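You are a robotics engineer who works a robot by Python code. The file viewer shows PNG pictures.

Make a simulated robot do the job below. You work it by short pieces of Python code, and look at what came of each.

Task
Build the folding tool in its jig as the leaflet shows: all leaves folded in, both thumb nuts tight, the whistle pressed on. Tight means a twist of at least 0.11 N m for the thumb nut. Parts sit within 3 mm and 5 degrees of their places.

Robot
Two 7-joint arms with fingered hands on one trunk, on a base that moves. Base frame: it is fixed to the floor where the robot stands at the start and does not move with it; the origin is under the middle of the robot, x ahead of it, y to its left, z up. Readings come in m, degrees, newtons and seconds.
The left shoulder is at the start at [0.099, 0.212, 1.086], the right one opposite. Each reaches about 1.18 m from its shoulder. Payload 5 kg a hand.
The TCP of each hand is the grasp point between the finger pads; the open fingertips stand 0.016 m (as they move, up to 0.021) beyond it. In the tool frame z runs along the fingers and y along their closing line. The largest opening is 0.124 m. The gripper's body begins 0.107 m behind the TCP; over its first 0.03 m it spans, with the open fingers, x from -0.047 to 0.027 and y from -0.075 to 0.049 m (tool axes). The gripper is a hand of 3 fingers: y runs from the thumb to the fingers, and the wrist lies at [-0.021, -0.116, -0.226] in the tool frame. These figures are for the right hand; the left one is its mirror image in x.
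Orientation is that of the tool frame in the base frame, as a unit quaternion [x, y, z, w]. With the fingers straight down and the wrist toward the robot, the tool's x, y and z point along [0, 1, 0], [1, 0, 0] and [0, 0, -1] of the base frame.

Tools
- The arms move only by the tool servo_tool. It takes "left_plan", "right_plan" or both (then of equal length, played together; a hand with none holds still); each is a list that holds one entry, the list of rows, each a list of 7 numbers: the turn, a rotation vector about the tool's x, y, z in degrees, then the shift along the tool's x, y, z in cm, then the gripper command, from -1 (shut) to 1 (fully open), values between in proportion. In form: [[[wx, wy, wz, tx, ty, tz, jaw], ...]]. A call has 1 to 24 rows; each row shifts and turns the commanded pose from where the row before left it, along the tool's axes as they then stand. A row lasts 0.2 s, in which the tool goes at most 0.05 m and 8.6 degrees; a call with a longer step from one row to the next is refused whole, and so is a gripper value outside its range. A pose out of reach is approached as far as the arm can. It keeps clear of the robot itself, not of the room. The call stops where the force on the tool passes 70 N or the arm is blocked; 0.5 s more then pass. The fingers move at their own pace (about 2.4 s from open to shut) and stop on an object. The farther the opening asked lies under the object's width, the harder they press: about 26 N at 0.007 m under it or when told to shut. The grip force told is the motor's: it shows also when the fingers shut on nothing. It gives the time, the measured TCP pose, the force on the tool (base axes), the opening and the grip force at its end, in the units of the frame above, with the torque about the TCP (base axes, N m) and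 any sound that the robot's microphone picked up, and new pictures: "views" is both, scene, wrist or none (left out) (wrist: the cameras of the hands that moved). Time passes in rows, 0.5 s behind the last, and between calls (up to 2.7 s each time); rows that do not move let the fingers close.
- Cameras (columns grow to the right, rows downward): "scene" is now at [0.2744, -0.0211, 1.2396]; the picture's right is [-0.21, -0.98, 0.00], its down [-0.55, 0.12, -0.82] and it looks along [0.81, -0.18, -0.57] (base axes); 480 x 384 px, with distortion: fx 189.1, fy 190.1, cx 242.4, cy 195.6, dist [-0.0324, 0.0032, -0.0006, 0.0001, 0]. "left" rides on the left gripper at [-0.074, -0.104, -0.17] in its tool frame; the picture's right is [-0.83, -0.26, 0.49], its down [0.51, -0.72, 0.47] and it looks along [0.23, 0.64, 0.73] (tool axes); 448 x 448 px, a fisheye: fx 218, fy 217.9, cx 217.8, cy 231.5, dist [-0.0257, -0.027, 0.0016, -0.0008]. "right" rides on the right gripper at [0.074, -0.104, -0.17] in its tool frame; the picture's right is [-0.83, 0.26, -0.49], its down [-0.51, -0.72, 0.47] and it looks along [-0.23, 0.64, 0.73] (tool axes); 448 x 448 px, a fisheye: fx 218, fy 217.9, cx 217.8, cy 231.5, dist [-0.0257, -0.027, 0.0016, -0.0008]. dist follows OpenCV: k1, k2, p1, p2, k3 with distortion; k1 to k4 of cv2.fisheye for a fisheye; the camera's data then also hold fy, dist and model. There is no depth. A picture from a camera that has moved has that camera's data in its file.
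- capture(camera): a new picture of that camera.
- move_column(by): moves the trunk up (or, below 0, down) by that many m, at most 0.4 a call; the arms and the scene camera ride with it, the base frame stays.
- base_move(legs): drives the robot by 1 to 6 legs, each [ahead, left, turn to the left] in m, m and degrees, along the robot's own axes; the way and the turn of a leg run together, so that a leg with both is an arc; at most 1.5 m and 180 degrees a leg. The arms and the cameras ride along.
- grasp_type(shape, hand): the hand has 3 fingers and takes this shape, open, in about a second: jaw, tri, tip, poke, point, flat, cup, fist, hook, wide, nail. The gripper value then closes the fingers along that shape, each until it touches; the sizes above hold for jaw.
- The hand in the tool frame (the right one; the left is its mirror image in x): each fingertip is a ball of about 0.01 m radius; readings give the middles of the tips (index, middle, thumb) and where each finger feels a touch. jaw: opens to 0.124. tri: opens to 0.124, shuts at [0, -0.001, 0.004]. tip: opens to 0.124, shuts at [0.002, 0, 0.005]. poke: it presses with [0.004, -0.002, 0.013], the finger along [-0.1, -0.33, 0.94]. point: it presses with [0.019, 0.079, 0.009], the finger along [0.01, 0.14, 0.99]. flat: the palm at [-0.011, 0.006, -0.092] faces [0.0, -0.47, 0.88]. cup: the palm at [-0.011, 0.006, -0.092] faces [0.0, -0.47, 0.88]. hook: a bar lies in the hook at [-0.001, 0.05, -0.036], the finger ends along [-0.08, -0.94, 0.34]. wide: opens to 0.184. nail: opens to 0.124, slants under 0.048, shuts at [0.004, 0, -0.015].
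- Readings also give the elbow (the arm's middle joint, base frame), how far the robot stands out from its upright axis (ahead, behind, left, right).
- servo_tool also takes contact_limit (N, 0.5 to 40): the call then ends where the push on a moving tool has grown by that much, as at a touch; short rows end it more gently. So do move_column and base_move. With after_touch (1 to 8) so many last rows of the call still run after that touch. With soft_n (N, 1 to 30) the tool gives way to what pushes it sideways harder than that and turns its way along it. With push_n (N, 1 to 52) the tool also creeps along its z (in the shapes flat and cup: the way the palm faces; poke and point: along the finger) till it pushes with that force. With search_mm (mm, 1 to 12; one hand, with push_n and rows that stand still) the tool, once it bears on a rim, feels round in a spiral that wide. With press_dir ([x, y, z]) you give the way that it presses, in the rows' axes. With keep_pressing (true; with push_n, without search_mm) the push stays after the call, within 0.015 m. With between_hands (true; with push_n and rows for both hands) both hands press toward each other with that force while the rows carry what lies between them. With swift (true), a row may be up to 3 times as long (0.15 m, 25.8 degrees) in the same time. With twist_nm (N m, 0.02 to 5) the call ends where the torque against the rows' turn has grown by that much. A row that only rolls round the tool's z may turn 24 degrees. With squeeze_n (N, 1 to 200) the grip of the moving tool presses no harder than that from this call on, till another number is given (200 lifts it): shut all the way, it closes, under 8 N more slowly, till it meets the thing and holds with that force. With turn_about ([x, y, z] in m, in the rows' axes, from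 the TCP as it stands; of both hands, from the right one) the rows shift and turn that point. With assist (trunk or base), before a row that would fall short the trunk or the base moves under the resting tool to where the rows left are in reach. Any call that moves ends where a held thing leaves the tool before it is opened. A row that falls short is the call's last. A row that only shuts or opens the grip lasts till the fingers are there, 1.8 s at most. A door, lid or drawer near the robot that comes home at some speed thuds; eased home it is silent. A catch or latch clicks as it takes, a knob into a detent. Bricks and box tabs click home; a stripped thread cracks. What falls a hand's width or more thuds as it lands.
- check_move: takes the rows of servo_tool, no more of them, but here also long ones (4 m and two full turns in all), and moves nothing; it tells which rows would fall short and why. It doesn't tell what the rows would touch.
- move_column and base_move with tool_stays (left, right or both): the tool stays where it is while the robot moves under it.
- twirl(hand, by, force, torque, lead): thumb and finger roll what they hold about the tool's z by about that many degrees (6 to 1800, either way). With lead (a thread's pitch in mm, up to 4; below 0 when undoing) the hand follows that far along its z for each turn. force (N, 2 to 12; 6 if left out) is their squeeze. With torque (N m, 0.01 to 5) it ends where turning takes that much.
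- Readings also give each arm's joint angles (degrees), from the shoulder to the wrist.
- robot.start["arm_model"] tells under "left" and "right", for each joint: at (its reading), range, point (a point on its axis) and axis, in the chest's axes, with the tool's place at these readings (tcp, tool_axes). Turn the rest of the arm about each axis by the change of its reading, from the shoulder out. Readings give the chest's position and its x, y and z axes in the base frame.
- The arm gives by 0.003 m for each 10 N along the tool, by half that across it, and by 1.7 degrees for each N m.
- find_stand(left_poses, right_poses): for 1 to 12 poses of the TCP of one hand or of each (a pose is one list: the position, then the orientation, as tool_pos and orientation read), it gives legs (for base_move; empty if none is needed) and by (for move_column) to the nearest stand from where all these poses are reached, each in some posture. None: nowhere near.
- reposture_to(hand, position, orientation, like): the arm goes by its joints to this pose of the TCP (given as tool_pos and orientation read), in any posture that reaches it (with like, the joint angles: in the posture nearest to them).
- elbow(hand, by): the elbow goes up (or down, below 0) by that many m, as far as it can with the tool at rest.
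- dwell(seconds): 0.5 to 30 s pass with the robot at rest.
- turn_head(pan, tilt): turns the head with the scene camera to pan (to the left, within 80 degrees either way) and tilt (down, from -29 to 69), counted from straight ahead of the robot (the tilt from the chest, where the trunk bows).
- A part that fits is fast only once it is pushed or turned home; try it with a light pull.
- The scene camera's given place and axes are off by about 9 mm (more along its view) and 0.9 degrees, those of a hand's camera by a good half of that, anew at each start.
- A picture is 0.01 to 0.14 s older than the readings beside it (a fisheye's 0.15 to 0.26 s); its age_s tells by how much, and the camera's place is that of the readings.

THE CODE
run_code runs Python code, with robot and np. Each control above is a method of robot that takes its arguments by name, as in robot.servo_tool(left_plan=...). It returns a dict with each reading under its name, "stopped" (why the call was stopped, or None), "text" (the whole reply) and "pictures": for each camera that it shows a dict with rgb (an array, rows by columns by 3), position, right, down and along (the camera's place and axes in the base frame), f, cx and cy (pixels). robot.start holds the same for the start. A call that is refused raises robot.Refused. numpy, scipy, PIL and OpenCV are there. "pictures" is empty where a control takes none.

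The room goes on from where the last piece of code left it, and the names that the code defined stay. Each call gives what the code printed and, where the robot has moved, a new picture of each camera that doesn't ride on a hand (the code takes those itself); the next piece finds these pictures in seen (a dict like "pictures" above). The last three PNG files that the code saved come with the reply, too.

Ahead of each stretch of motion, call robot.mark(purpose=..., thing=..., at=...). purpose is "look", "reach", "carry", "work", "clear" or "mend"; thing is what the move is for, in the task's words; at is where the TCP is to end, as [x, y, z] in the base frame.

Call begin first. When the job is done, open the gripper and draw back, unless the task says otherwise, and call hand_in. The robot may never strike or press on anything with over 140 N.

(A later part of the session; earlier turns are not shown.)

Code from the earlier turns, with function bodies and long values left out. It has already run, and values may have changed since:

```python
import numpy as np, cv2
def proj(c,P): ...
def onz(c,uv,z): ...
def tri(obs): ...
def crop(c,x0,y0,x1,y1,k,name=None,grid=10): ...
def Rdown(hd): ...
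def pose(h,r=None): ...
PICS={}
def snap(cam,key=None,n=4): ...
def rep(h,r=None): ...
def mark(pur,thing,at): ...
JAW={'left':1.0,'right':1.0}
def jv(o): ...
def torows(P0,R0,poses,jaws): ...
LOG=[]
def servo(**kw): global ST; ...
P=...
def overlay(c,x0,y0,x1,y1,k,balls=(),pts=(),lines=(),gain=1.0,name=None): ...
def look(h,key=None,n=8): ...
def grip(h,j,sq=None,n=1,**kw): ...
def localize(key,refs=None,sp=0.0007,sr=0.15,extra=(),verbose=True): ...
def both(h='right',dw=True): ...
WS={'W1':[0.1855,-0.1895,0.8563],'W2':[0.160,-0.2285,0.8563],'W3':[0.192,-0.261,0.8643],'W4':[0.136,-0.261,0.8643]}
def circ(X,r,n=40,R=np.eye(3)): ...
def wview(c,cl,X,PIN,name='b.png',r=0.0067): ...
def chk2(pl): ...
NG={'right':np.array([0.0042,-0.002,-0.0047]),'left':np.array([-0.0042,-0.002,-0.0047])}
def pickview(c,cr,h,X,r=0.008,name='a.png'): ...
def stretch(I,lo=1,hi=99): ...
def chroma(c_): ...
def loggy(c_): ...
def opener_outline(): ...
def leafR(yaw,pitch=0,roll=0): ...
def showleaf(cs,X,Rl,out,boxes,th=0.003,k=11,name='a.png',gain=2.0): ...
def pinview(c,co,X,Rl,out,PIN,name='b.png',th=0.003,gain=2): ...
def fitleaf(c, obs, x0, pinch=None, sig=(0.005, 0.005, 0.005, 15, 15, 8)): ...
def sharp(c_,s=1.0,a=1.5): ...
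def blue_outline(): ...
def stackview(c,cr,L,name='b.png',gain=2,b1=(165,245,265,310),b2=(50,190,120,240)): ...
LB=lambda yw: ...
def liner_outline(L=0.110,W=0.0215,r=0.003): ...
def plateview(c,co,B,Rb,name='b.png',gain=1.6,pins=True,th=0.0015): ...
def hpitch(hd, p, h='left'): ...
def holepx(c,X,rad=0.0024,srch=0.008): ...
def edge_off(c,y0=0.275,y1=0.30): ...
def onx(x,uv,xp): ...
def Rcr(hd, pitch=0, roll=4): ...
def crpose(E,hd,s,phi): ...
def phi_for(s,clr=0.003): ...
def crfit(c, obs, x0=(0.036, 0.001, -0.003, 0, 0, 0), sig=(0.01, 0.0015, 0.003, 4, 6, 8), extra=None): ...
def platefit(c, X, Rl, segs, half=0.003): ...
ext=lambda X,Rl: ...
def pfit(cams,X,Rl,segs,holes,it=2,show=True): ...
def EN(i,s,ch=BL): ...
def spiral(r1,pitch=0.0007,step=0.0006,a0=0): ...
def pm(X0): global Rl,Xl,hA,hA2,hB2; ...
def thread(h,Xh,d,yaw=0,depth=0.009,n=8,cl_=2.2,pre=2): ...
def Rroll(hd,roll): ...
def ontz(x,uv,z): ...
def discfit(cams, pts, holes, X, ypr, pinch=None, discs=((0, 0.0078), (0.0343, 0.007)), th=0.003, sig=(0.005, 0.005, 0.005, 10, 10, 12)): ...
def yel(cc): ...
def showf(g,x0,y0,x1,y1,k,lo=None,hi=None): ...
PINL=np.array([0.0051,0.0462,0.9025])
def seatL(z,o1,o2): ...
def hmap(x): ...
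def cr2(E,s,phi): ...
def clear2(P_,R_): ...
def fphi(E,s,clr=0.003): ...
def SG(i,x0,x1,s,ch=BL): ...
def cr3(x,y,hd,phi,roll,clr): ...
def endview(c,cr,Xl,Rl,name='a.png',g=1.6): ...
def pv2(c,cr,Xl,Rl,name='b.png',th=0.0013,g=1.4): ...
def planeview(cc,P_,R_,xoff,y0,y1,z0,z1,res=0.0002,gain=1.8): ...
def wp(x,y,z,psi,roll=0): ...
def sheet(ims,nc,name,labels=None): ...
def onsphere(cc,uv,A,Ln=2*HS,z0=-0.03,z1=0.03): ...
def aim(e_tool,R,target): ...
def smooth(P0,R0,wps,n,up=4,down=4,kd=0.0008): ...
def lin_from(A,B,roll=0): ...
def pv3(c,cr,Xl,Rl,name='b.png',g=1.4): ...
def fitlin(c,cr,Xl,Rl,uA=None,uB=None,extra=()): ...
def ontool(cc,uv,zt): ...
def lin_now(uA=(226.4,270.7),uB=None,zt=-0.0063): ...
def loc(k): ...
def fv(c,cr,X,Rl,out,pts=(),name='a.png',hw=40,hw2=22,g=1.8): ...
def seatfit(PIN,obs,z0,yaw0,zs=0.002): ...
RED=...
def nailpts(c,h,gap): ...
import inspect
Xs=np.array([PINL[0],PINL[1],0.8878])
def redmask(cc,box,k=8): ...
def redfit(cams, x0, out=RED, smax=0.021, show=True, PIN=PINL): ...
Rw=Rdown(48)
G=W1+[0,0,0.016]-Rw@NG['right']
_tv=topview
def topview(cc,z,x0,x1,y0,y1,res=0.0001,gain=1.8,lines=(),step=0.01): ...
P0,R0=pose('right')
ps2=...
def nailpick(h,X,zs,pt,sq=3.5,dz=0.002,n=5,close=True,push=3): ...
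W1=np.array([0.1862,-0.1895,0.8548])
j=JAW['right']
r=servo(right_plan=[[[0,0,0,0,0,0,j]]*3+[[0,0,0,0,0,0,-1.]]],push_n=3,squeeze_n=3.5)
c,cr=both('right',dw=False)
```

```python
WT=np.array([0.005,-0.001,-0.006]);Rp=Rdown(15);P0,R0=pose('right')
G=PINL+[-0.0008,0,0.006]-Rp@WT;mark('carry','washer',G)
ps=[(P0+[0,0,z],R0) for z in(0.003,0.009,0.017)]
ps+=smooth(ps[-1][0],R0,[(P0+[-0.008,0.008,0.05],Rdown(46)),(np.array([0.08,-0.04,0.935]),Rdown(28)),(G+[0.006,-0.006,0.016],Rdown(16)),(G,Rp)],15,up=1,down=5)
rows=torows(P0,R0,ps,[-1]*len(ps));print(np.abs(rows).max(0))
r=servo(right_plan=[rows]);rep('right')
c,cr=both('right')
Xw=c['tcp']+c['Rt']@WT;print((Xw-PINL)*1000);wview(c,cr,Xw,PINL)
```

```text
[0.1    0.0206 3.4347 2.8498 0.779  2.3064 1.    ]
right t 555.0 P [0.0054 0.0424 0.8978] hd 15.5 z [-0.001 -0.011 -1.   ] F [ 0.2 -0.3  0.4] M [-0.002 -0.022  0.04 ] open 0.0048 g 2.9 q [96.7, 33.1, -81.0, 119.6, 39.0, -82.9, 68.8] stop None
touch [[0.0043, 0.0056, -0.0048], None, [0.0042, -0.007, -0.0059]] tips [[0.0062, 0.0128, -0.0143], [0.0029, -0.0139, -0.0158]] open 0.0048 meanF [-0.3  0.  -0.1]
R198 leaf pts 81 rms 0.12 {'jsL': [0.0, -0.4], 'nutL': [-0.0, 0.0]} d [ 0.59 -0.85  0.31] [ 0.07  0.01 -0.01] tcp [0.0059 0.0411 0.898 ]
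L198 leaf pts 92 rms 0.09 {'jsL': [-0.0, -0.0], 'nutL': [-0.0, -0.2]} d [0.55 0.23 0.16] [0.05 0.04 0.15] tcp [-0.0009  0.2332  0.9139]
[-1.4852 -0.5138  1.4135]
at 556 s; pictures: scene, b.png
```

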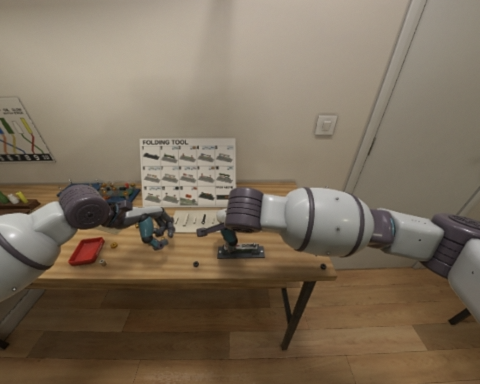

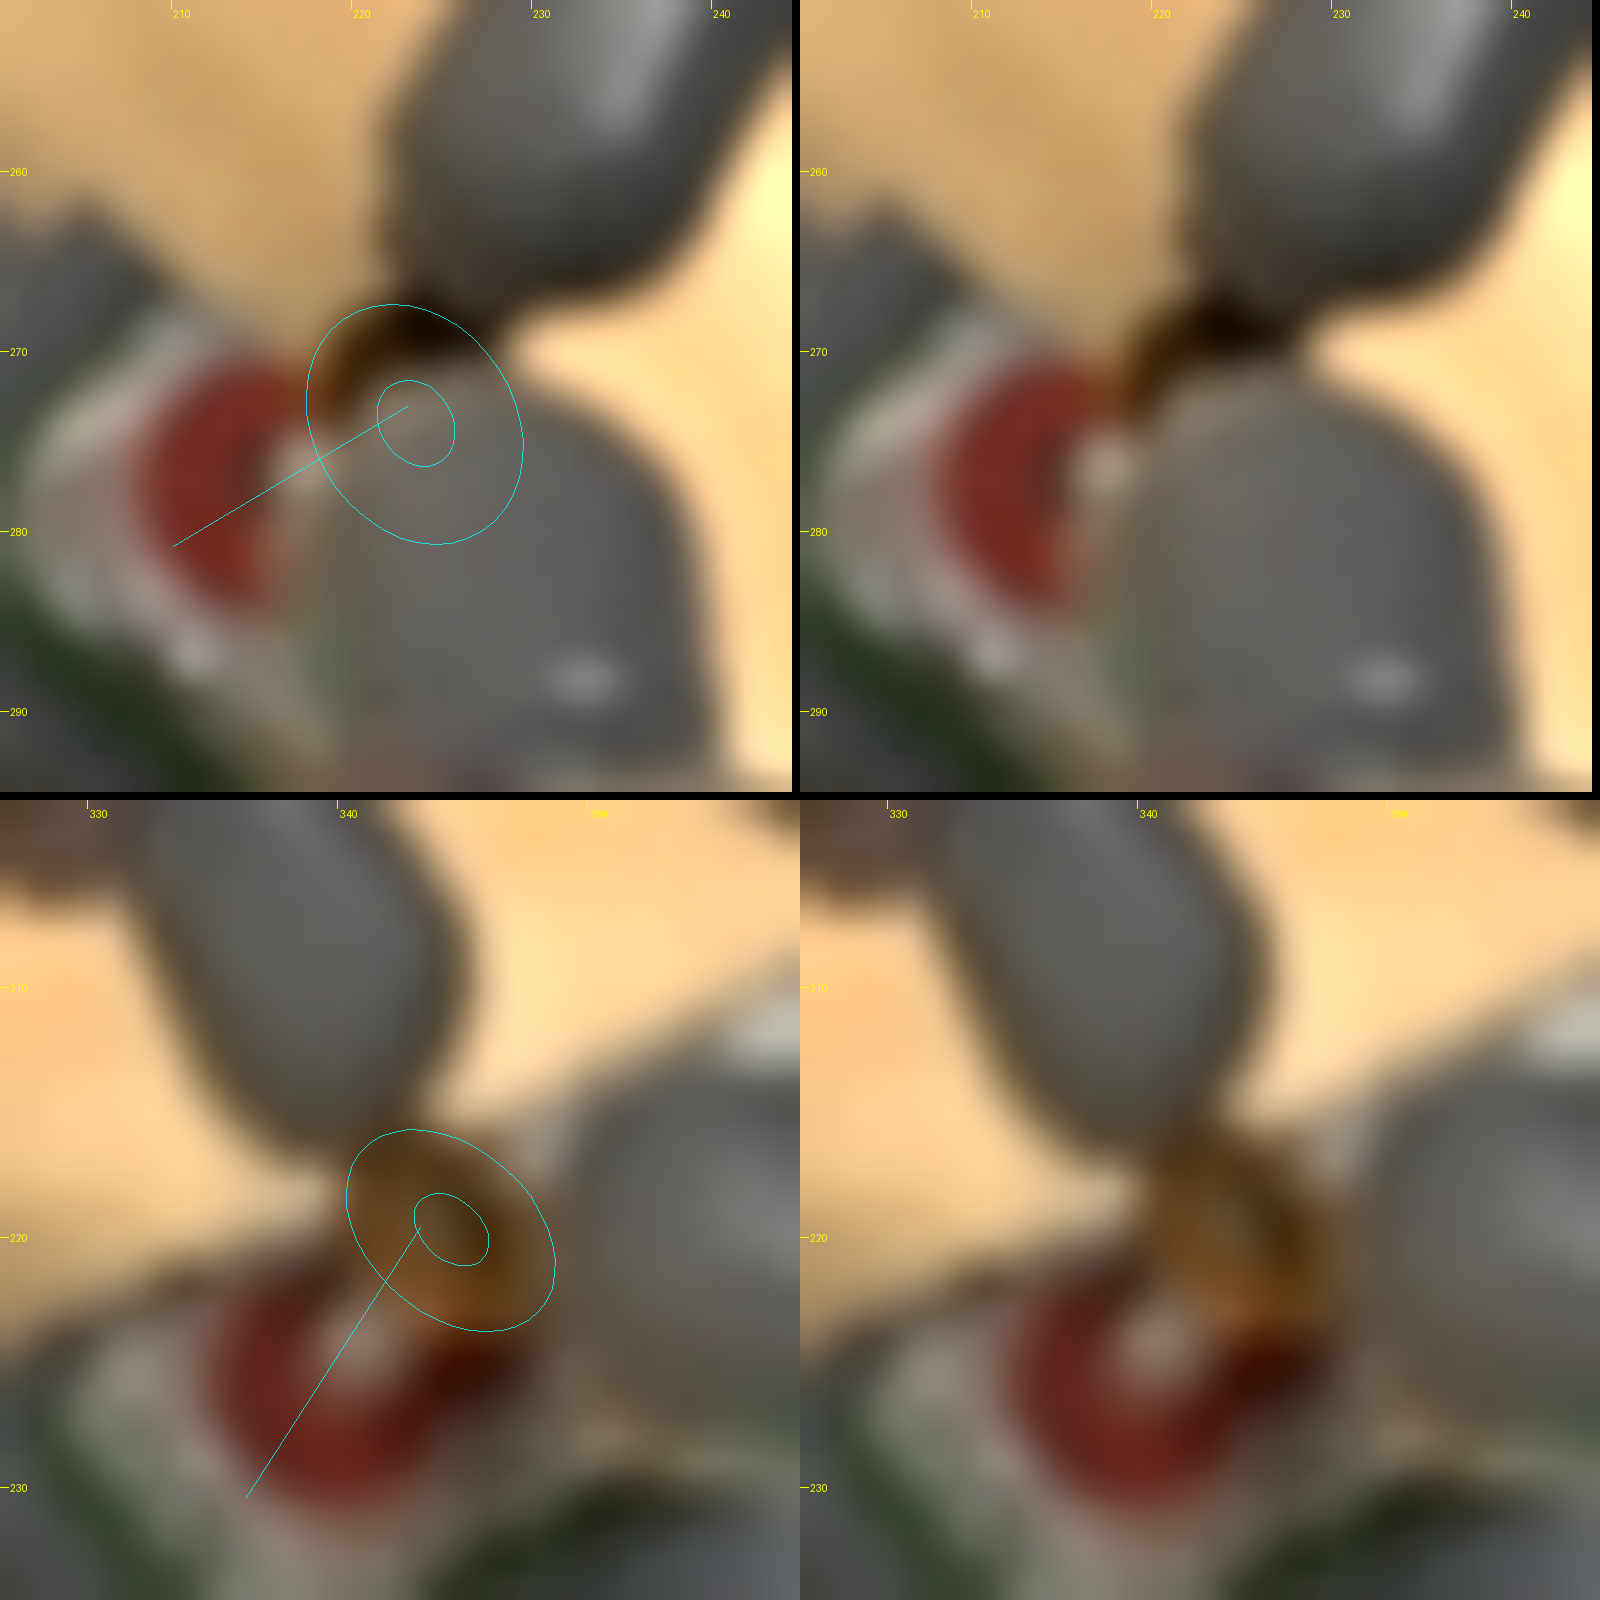

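```python
def pinlines(PIN,zb,r=0.002):
    return [circ(PIN,r),circ(np.r_[PIN[:2],zb],r),circ(np.r_[PIN[:2],zb],0.0075)]
def pinsheet(keys,PIN,zb,hw=13,name='a.png',g=1.5):
    ims=[]
    for k in keys:
        cc=PICS[k];u=proj(cc,PIN-[0,0,0.007]).astype(int)
        ims.append(overlay(cc,u[0]-hw,u[1]-hw,u[0]+hw,u[1]+hw,18,lines=pinlines(PIN,zb),gain=g))
    for k in keys:
        cc=PICS[k];u=proj(cc,PIN-[0,0,0.007]).astype(int)
        ims.append(overlay(cc,u[0]-hw,u[1]-hw,u[0]+hw,u[1]+hw,18,gain=g))
    sheet(ims,len(keys),name)
pinsheet(['R189','R194','L195','L188'],PINL,0.8893)
```

```text
at 556 s; pictures: a.png
```

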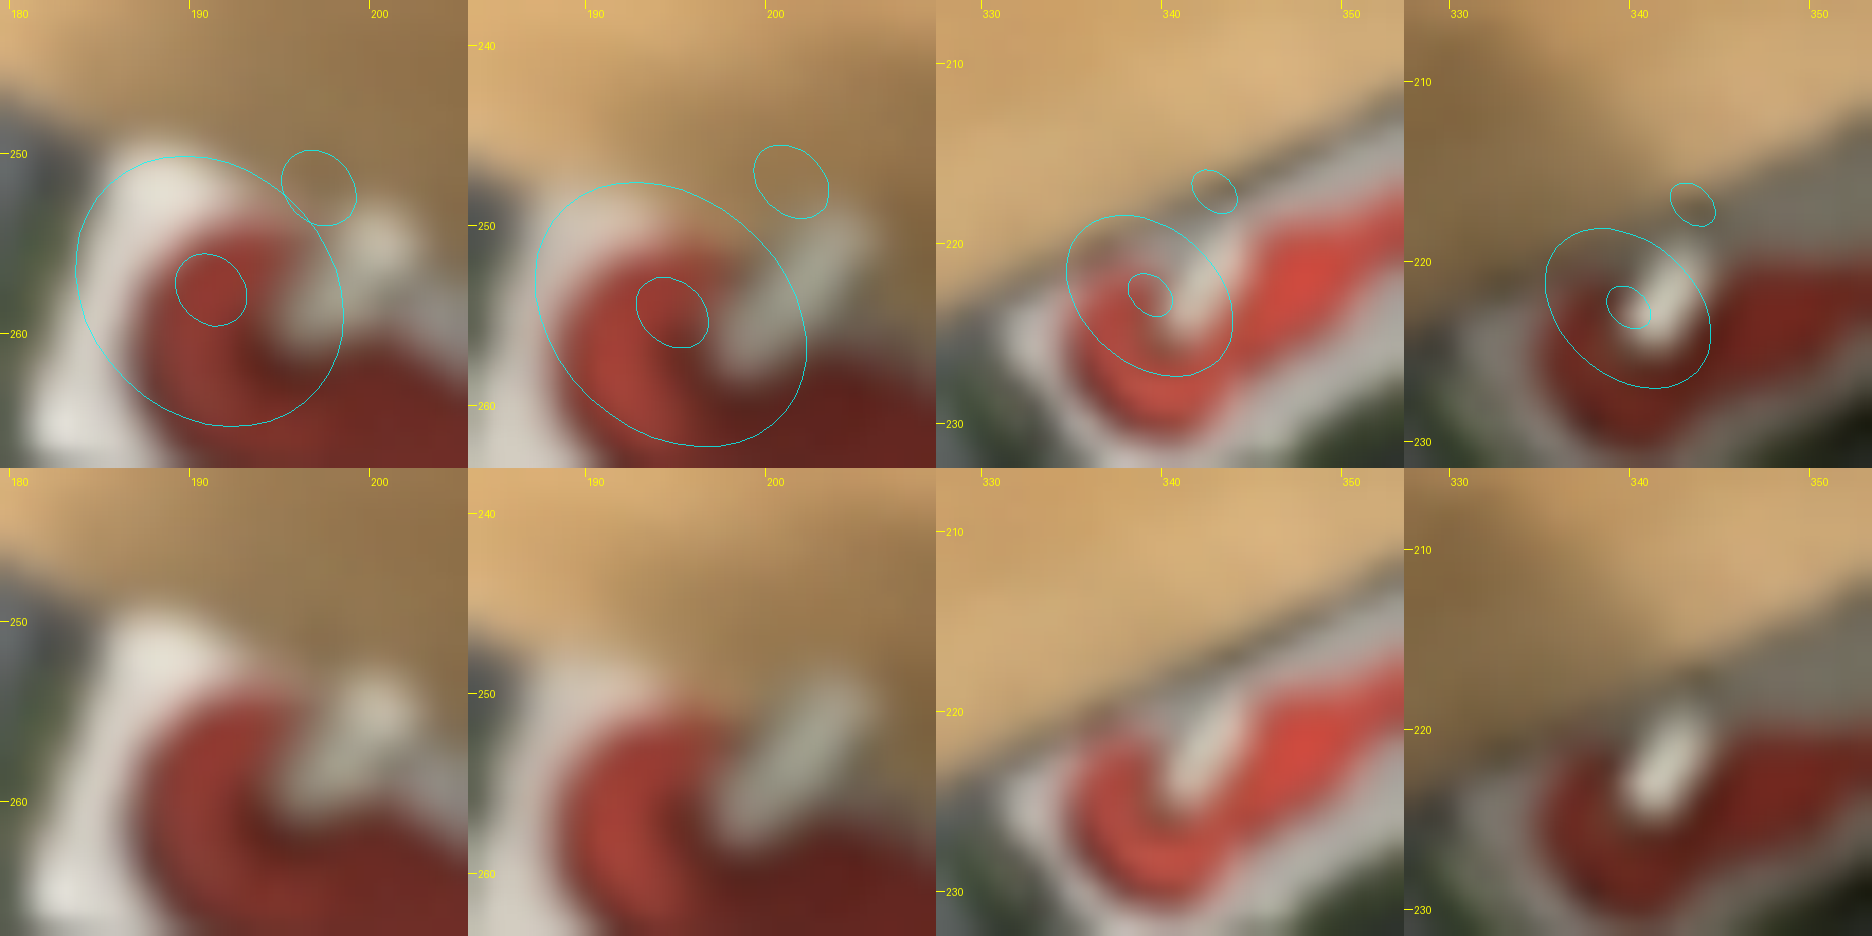

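```python
LC={k:localize(k) for k in['R189','R194','L195','L188']}
def pinsheet(cams,PIN,zb,hw=13,name='a.png',g=1.5):
    ims=[]
    for ll in(pinlines(PIN,zb),[]):
        for cc in cams:
            u=proj(cc,PIN-[0,0,0.007]).astype(int);ims.append(overlay(cc,u[0]-hw,u[1]-hw,u[0]+hw,u[1]+hw,18,lines=ll,gain=g))
    sheet(ims,len(cams),name)
pinsheet([LC[k] for k in['R189','R194','L195','L188']],PINL,0.8893)
```

```text
R189 leaf pts 68 rms 0.11 {'jsL': [-0.1, -0.6], 'nutL': [0.0, 0.2]} d [ 1.27  0.32 -0.34] [0.06 0.12 0.08] tcp [0.0026 0.0111 0.8881]
R194 leaf pts 69 rms 0.12 {'jsL': [-0.0, -0.4], 'nutL': [0.0, -0.0]} d [0.27 0.45 0.01] [0.04 0.09 0.08] tcp [0.0032 0.011  0.8809]
L195 leaf pts 92 rms 0.09 {'jsL': [-0.1, -0.0], 'nutL': [0.1, -0.2]} d [ 0.35 -0.03  0.19] [0.06 0.02 0.16] tcp [-0.0006  0.2329  0.9137]
L188 leaf pts 92 rms 0.09 {'jsL': [-0.1, -0.1], 'nutL': [0.1, -0.2]} d [ 0.62 -0.66 -0.02] [0.03 0.09 0.1 ] tcp [-0.0006  0.2331  0.9139]
at 556 s; pictures: a.png
```

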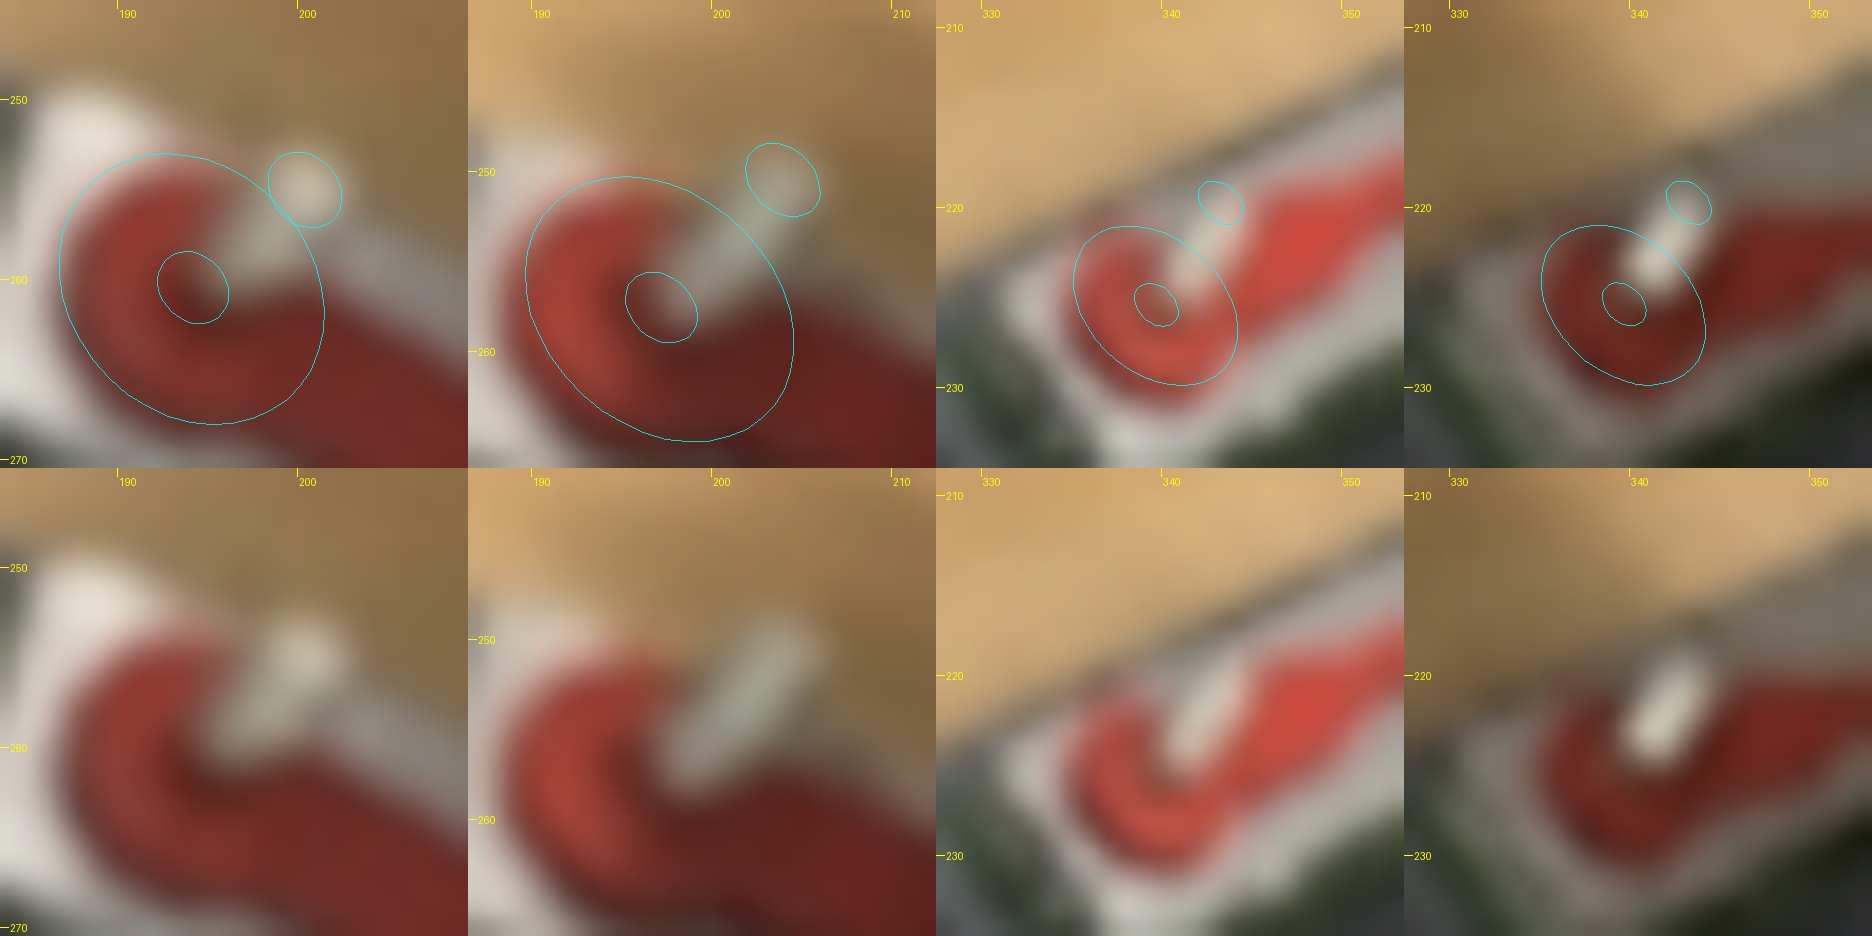

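```python
u=proj(c,Xw).astype(int);v=proj(cr,Xw).astype(int)
def chroma(cc,x0,y0,x1,y1,k=24):
    im=cc['rgb'].astype(float);s=(im[...,0]-im[...,2])/(im[...,0]+im[...,2]+6);g=im[...,1]/(im[...,0]+3)
    o=np.stack([np.clip(s*400,0,255),np.clip((g-0.2)*300,0,255),np.clip(im.sum(-1)/2,0,255)],-1).astype(np.uint8);return crop(o,x0,y0,x1,y1,k,grid=2)
sheet([overlay(c,u[0]-10,u[1]-12,u[0]+10,u[1]+8,36,gain=3.0,lines=[circ(Xw+[0,0,s*0.00075],0.0067) for s in(1,-1)]+[circ(Xw+[0,0,s*0.00075],0.0024) for s in(1,-1)]),chroma(c,u[0]-10,u[1]-12,u[0]+10,u[1]+8,36),
overlay(cr,v[0]-8,v[1]-8,v[0]+8,v[1]+8,45,gain=3.0,lines=[circ(Xw+[0,0,s*0.00075],0.0067) for s in(1,-1)]+[circ(Xw+[0,0,s*0.00075],0.0024) for s in(1,-1)]),chroma(cr,v[0]-8,v[1]-8,v[0]+8,v[1]+8,45)],2,'a.png')
for cc in(c,cr): print([(proj(cc,Xw+e*0.001)-proj(cc,Xw)).round(2) for e in np.eye(3)],proj(cc,Xw))
```

```text
[array([ 0.48, -0.72]), array([-0.76, -0.69]), array([ 0.56, -0.33])] [223.625  274.0126]
[array([-0.42, -0.56]), array([-0.46,  0.23]), array([ 0.28, -0.44])] [344.5686 219.6841]
at 556 s; pictures: a.png
```

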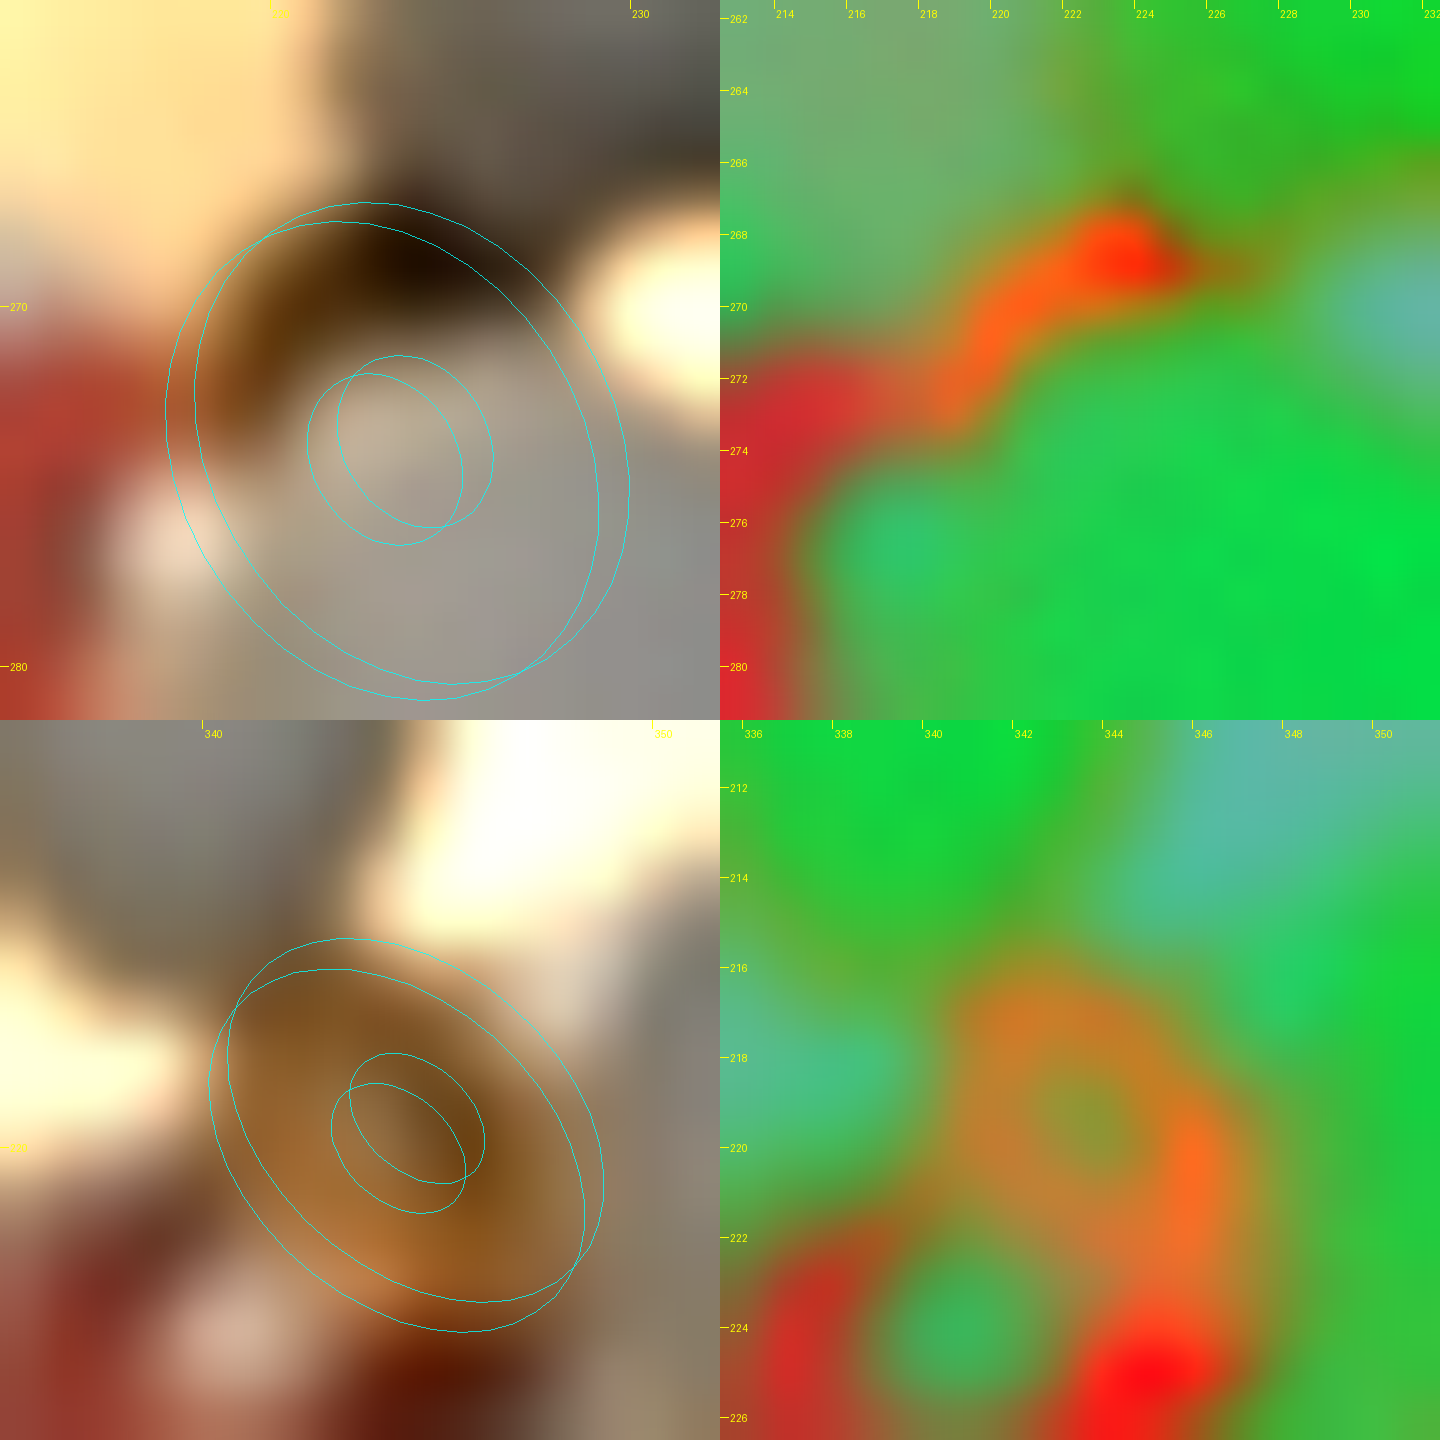

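```python
PINL=np.array([0.0049,0.0462,0.9025]);Xw=Xw+[0.0004,0,0];WT1=c['Rt'].T@(Xw-c['tcp'])
d=np.r_[(PINL-Xw)[:2],0.0003];print(d*1000);mark('carry','washer',pose('right')[0]+d-[0,0,0.005])
thread('right',Xw,d,depth=0.0055,n=6,cl_=1.5)
c,cr=both('right')
Xw=c['tcp']+c['Rt']@WT1;print((Xw-PINL)*1000);wview(c,cr,Xw,PINL)
```

```text
[0.8852 0.5138 0.3   ]
right t 557.4 P [0.0089 0.0425 0.8975] hd 15.6 z [-0.001 -0.011 -1.   ] F [ 0.4 -0.   0.7] M [-0.02   0.024  0.03 ] open 0.0031 g 3.3 q [97.1, 33.0, -81.4, 119.2, 39.1, -82.5, 68.8] stop stopped in row 7 (right hand): the force on the tool changed by as much as was asked; the commanded pose now lies on the row's line, as far along as the tool got
   err mm [ 2.5 -0.4  4.6]
touch None tips [[0.0063, 0.0077, -0.014], [0.0032, -0.0103, -0.0159]] open 0.0 meanF [ 0.1  0.1 -0.2]
R199 leaf pts 81 rms 0.11 {'jsL': [0.1, -0.4], 'nutL': [-0.1, 0.0]} d [ 0.7  -0.39  0.07] [0.07 0.08 0.03] tcp [0.008  0.0418 0.8976]
L199 leaf pts 92 rms 0.09 {'jsL': [-0.1, 0.0], 'nutL': [0.0, -0.2]} d [0.55 0.16 0.11] [0.05 0.05 0.15] tcp [-0.0008  0.2332  0.9138]
[1.2274 0.1936 1.0583]
at 558 s; pictures: scene, b.png
```

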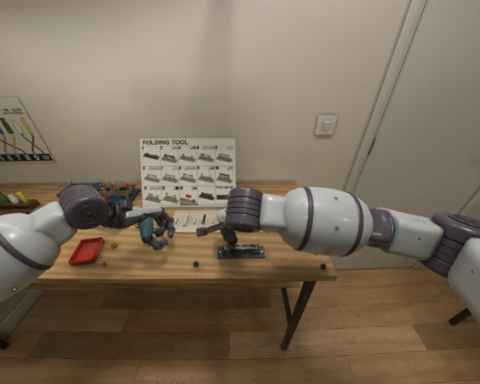

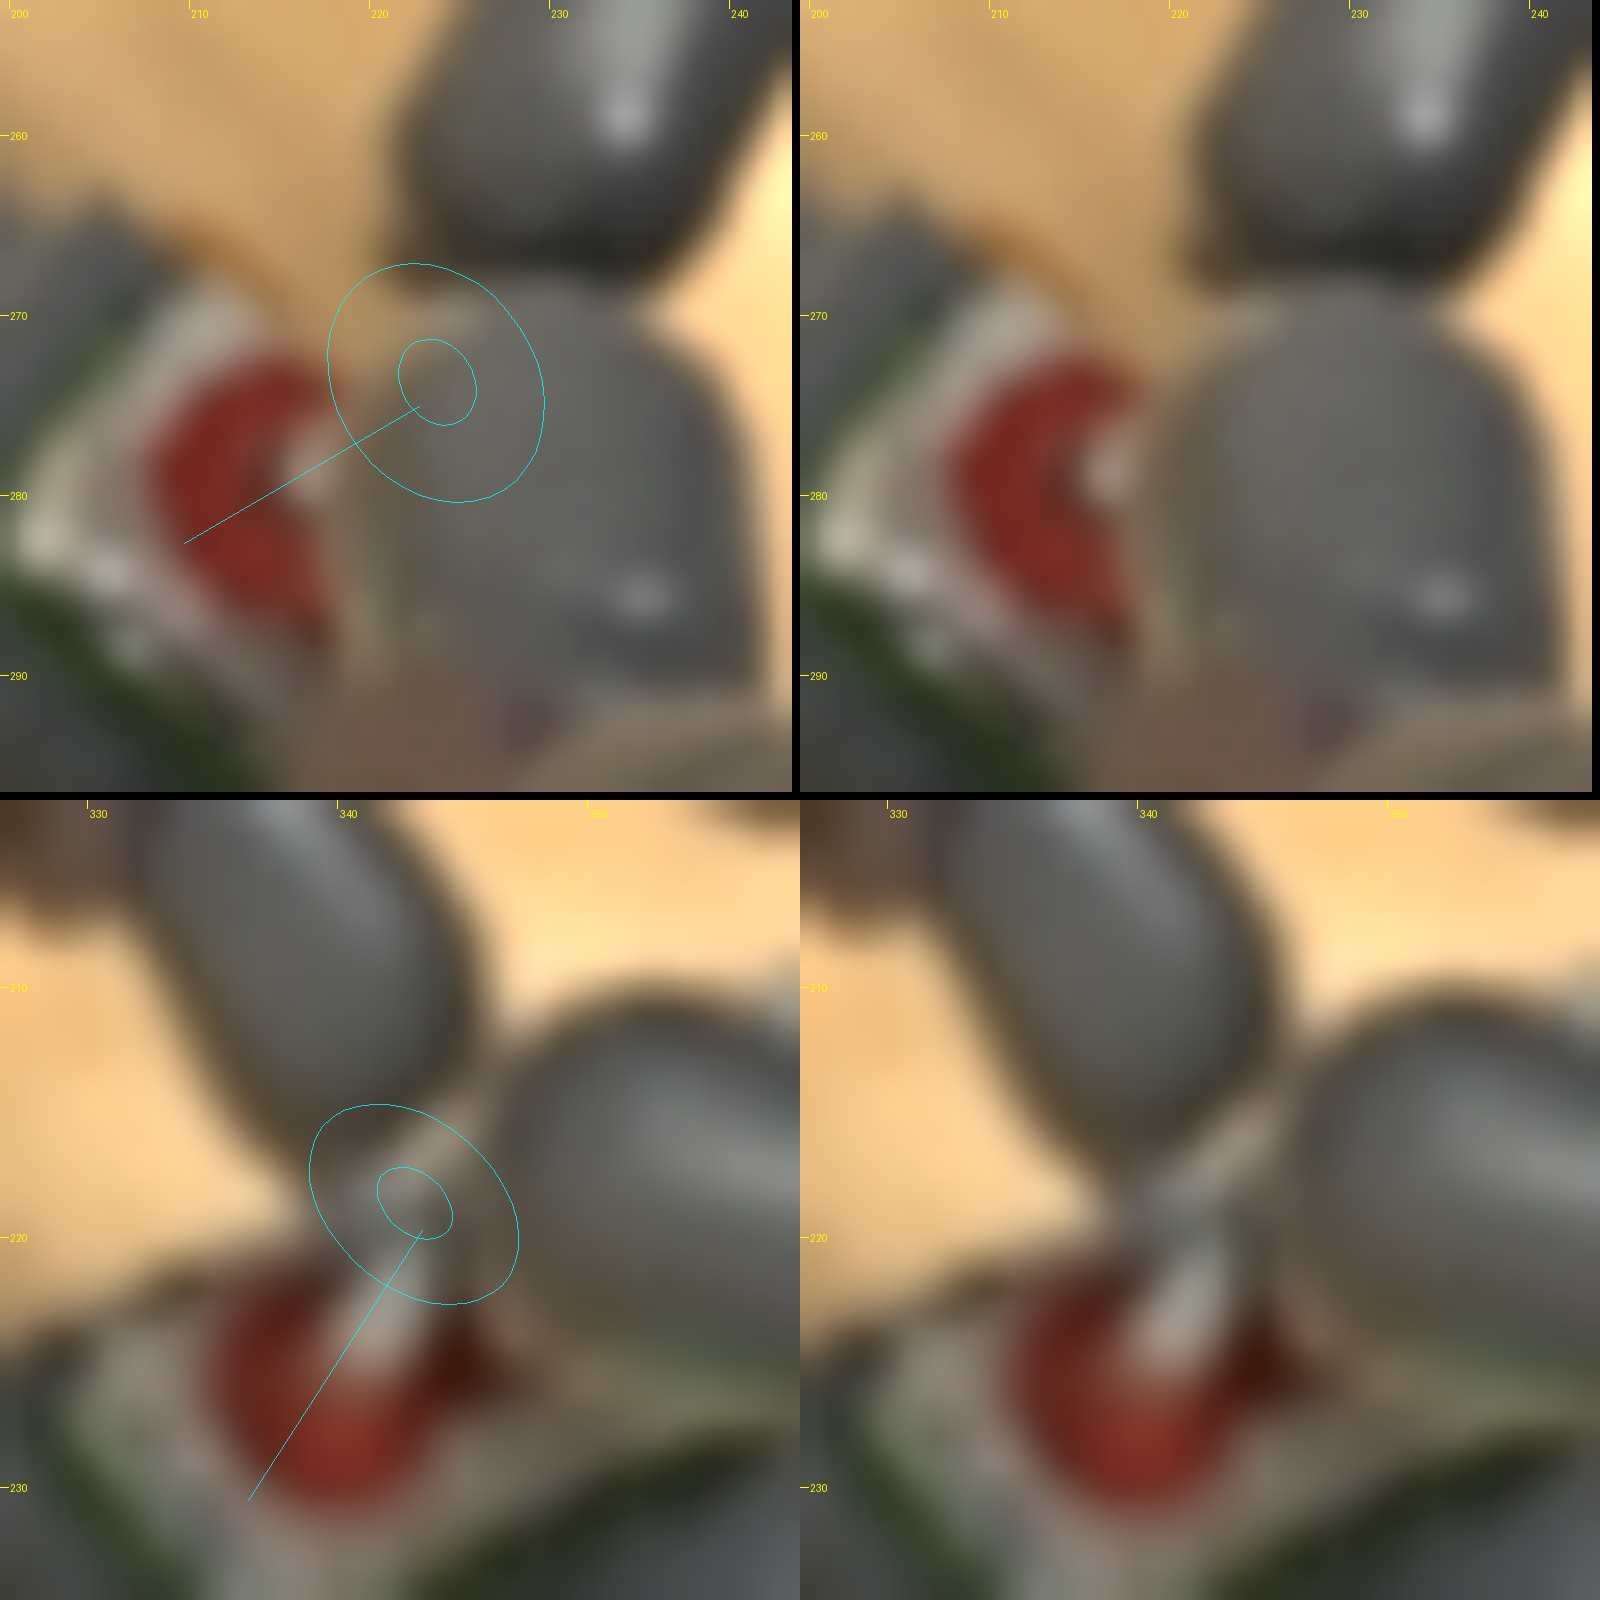

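```python
print([l for l in LOG[-1][1]['text'].split('\n') if 'sound' in l or 'heard' in l or 'stopp' in l])
sc_=snap('scene')
sheet([crop(np.clip(c['rgb']*1.5,0,255).astype(np.uint8),150,210,290,350,7),crop(np.clip(cr['rgb']*1.5,0,255).astype(np.uint8),290,170,390,270,10),crop(np.clip(sc_['rgb']*1.5,0,255).astype(np.uint8),190,215,290,285,9)],2,'a.png')
```

```text
["stopped in row 7 (right hand): the force on the tool changed by as much as was asked; the commanded pose now lies on the row's line, as far along as the tool got"]
at 558 s; pictures: a.png
```

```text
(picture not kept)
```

```python
Xd=onz(cr,(319.3,224.3),0.8505);print(Xd)
print(tri([(cr,(319.3,224.3)),(c,(210.5,268.5))]))
JB=np.array([[-0.017,0.078,0],[0.026,0.078,0],[0.026,-0.078,0],[-0.017,-0.078,0],[-0.017,0.078,0]])
print({k:np.round(v,4) for k,v in P.items() if k.startswith('j') or k.startswith('nut')})
L=[circ(Xd,0.0067),circ(Xd,0.0024),JB+[0,0,0.8497],JB+[0,0,0.856]]
sheet([overlay(cr,303,212,337,242,26,lines=ll,gain=2.) for ll in(L,[])]+[overlay(c,190,252,224,282,26,lines=ll,gain=2.) for ll in(L,[])],2,'a.png')
```

```text
[0.0364 0.0456 0.8505]
(array([0.0334, 0.0504, 0.8563]), [array([0. , 0.3]), array([ 0.3, -0.2])])
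{'jsL': array([0.0045, 0.0734, 0.8574]), 'jsR': array([ 0.0047, -0.0708,  0.8565]), 'nutL': array([-0.0439,  0.1464,  0.8617]), 'nutR': array([-0.0581, -0.261 ,  0.8585])}
at 558 s; pictures: a.png
```

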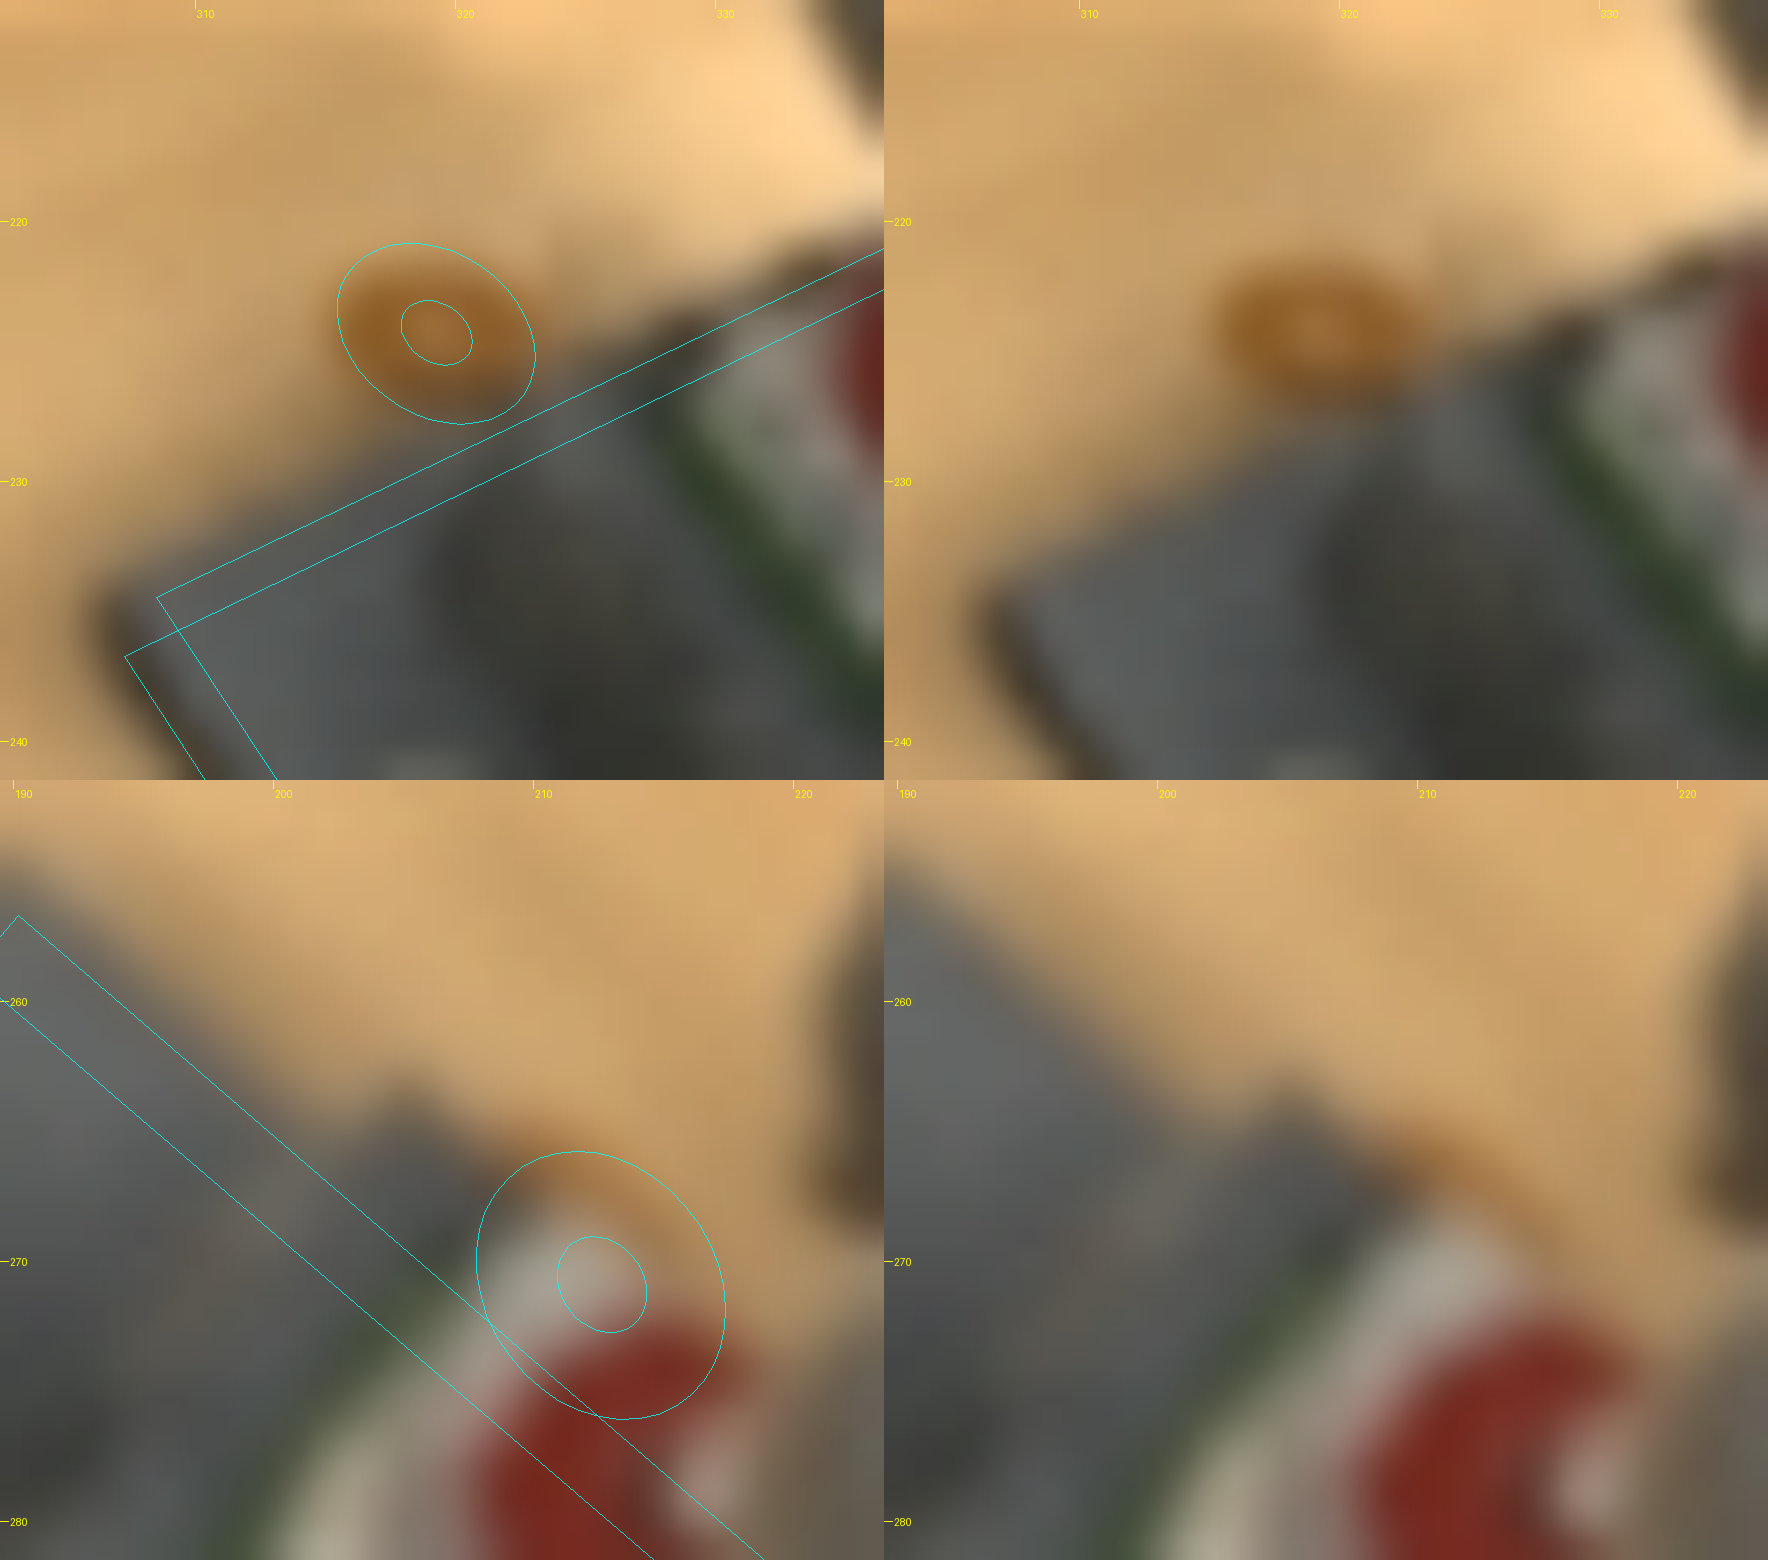

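```python
print([k for k in PICS['R199'].keys()]);print(len(LOG),[k for k in LOG[-1][1].keys()])
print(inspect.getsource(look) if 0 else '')
import io,contextlib
keys=[k for k in PICS if k[0]=='R' and k[1:].isdigit() and int(k[1:])>=120];print(keys)
```

```text
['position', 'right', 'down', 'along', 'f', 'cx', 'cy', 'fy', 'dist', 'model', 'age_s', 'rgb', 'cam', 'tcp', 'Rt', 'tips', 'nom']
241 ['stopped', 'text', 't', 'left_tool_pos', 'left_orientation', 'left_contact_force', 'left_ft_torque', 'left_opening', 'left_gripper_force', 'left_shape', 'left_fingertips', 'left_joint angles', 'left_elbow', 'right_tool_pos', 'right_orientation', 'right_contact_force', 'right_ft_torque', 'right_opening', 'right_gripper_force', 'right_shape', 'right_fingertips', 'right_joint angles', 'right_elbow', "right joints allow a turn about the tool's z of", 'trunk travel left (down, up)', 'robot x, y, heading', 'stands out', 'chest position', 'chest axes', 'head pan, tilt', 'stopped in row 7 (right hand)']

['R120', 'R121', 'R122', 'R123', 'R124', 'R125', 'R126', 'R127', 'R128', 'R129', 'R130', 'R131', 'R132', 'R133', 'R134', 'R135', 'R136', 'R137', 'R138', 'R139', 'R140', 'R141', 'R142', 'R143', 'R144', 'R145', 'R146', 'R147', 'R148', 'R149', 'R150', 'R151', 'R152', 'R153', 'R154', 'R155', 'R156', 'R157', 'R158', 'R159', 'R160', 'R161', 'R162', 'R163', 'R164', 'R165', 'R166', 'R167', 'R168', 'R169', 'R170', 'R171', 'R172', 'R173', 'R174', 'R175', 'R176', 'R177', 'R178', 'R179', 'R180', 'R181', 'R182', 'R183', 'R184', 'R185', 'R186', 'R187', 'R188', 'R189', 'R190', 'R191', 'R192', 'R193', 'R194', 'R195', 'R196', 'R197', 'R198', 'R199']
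at 558 s; pictures: none, as the robot has not moved
```

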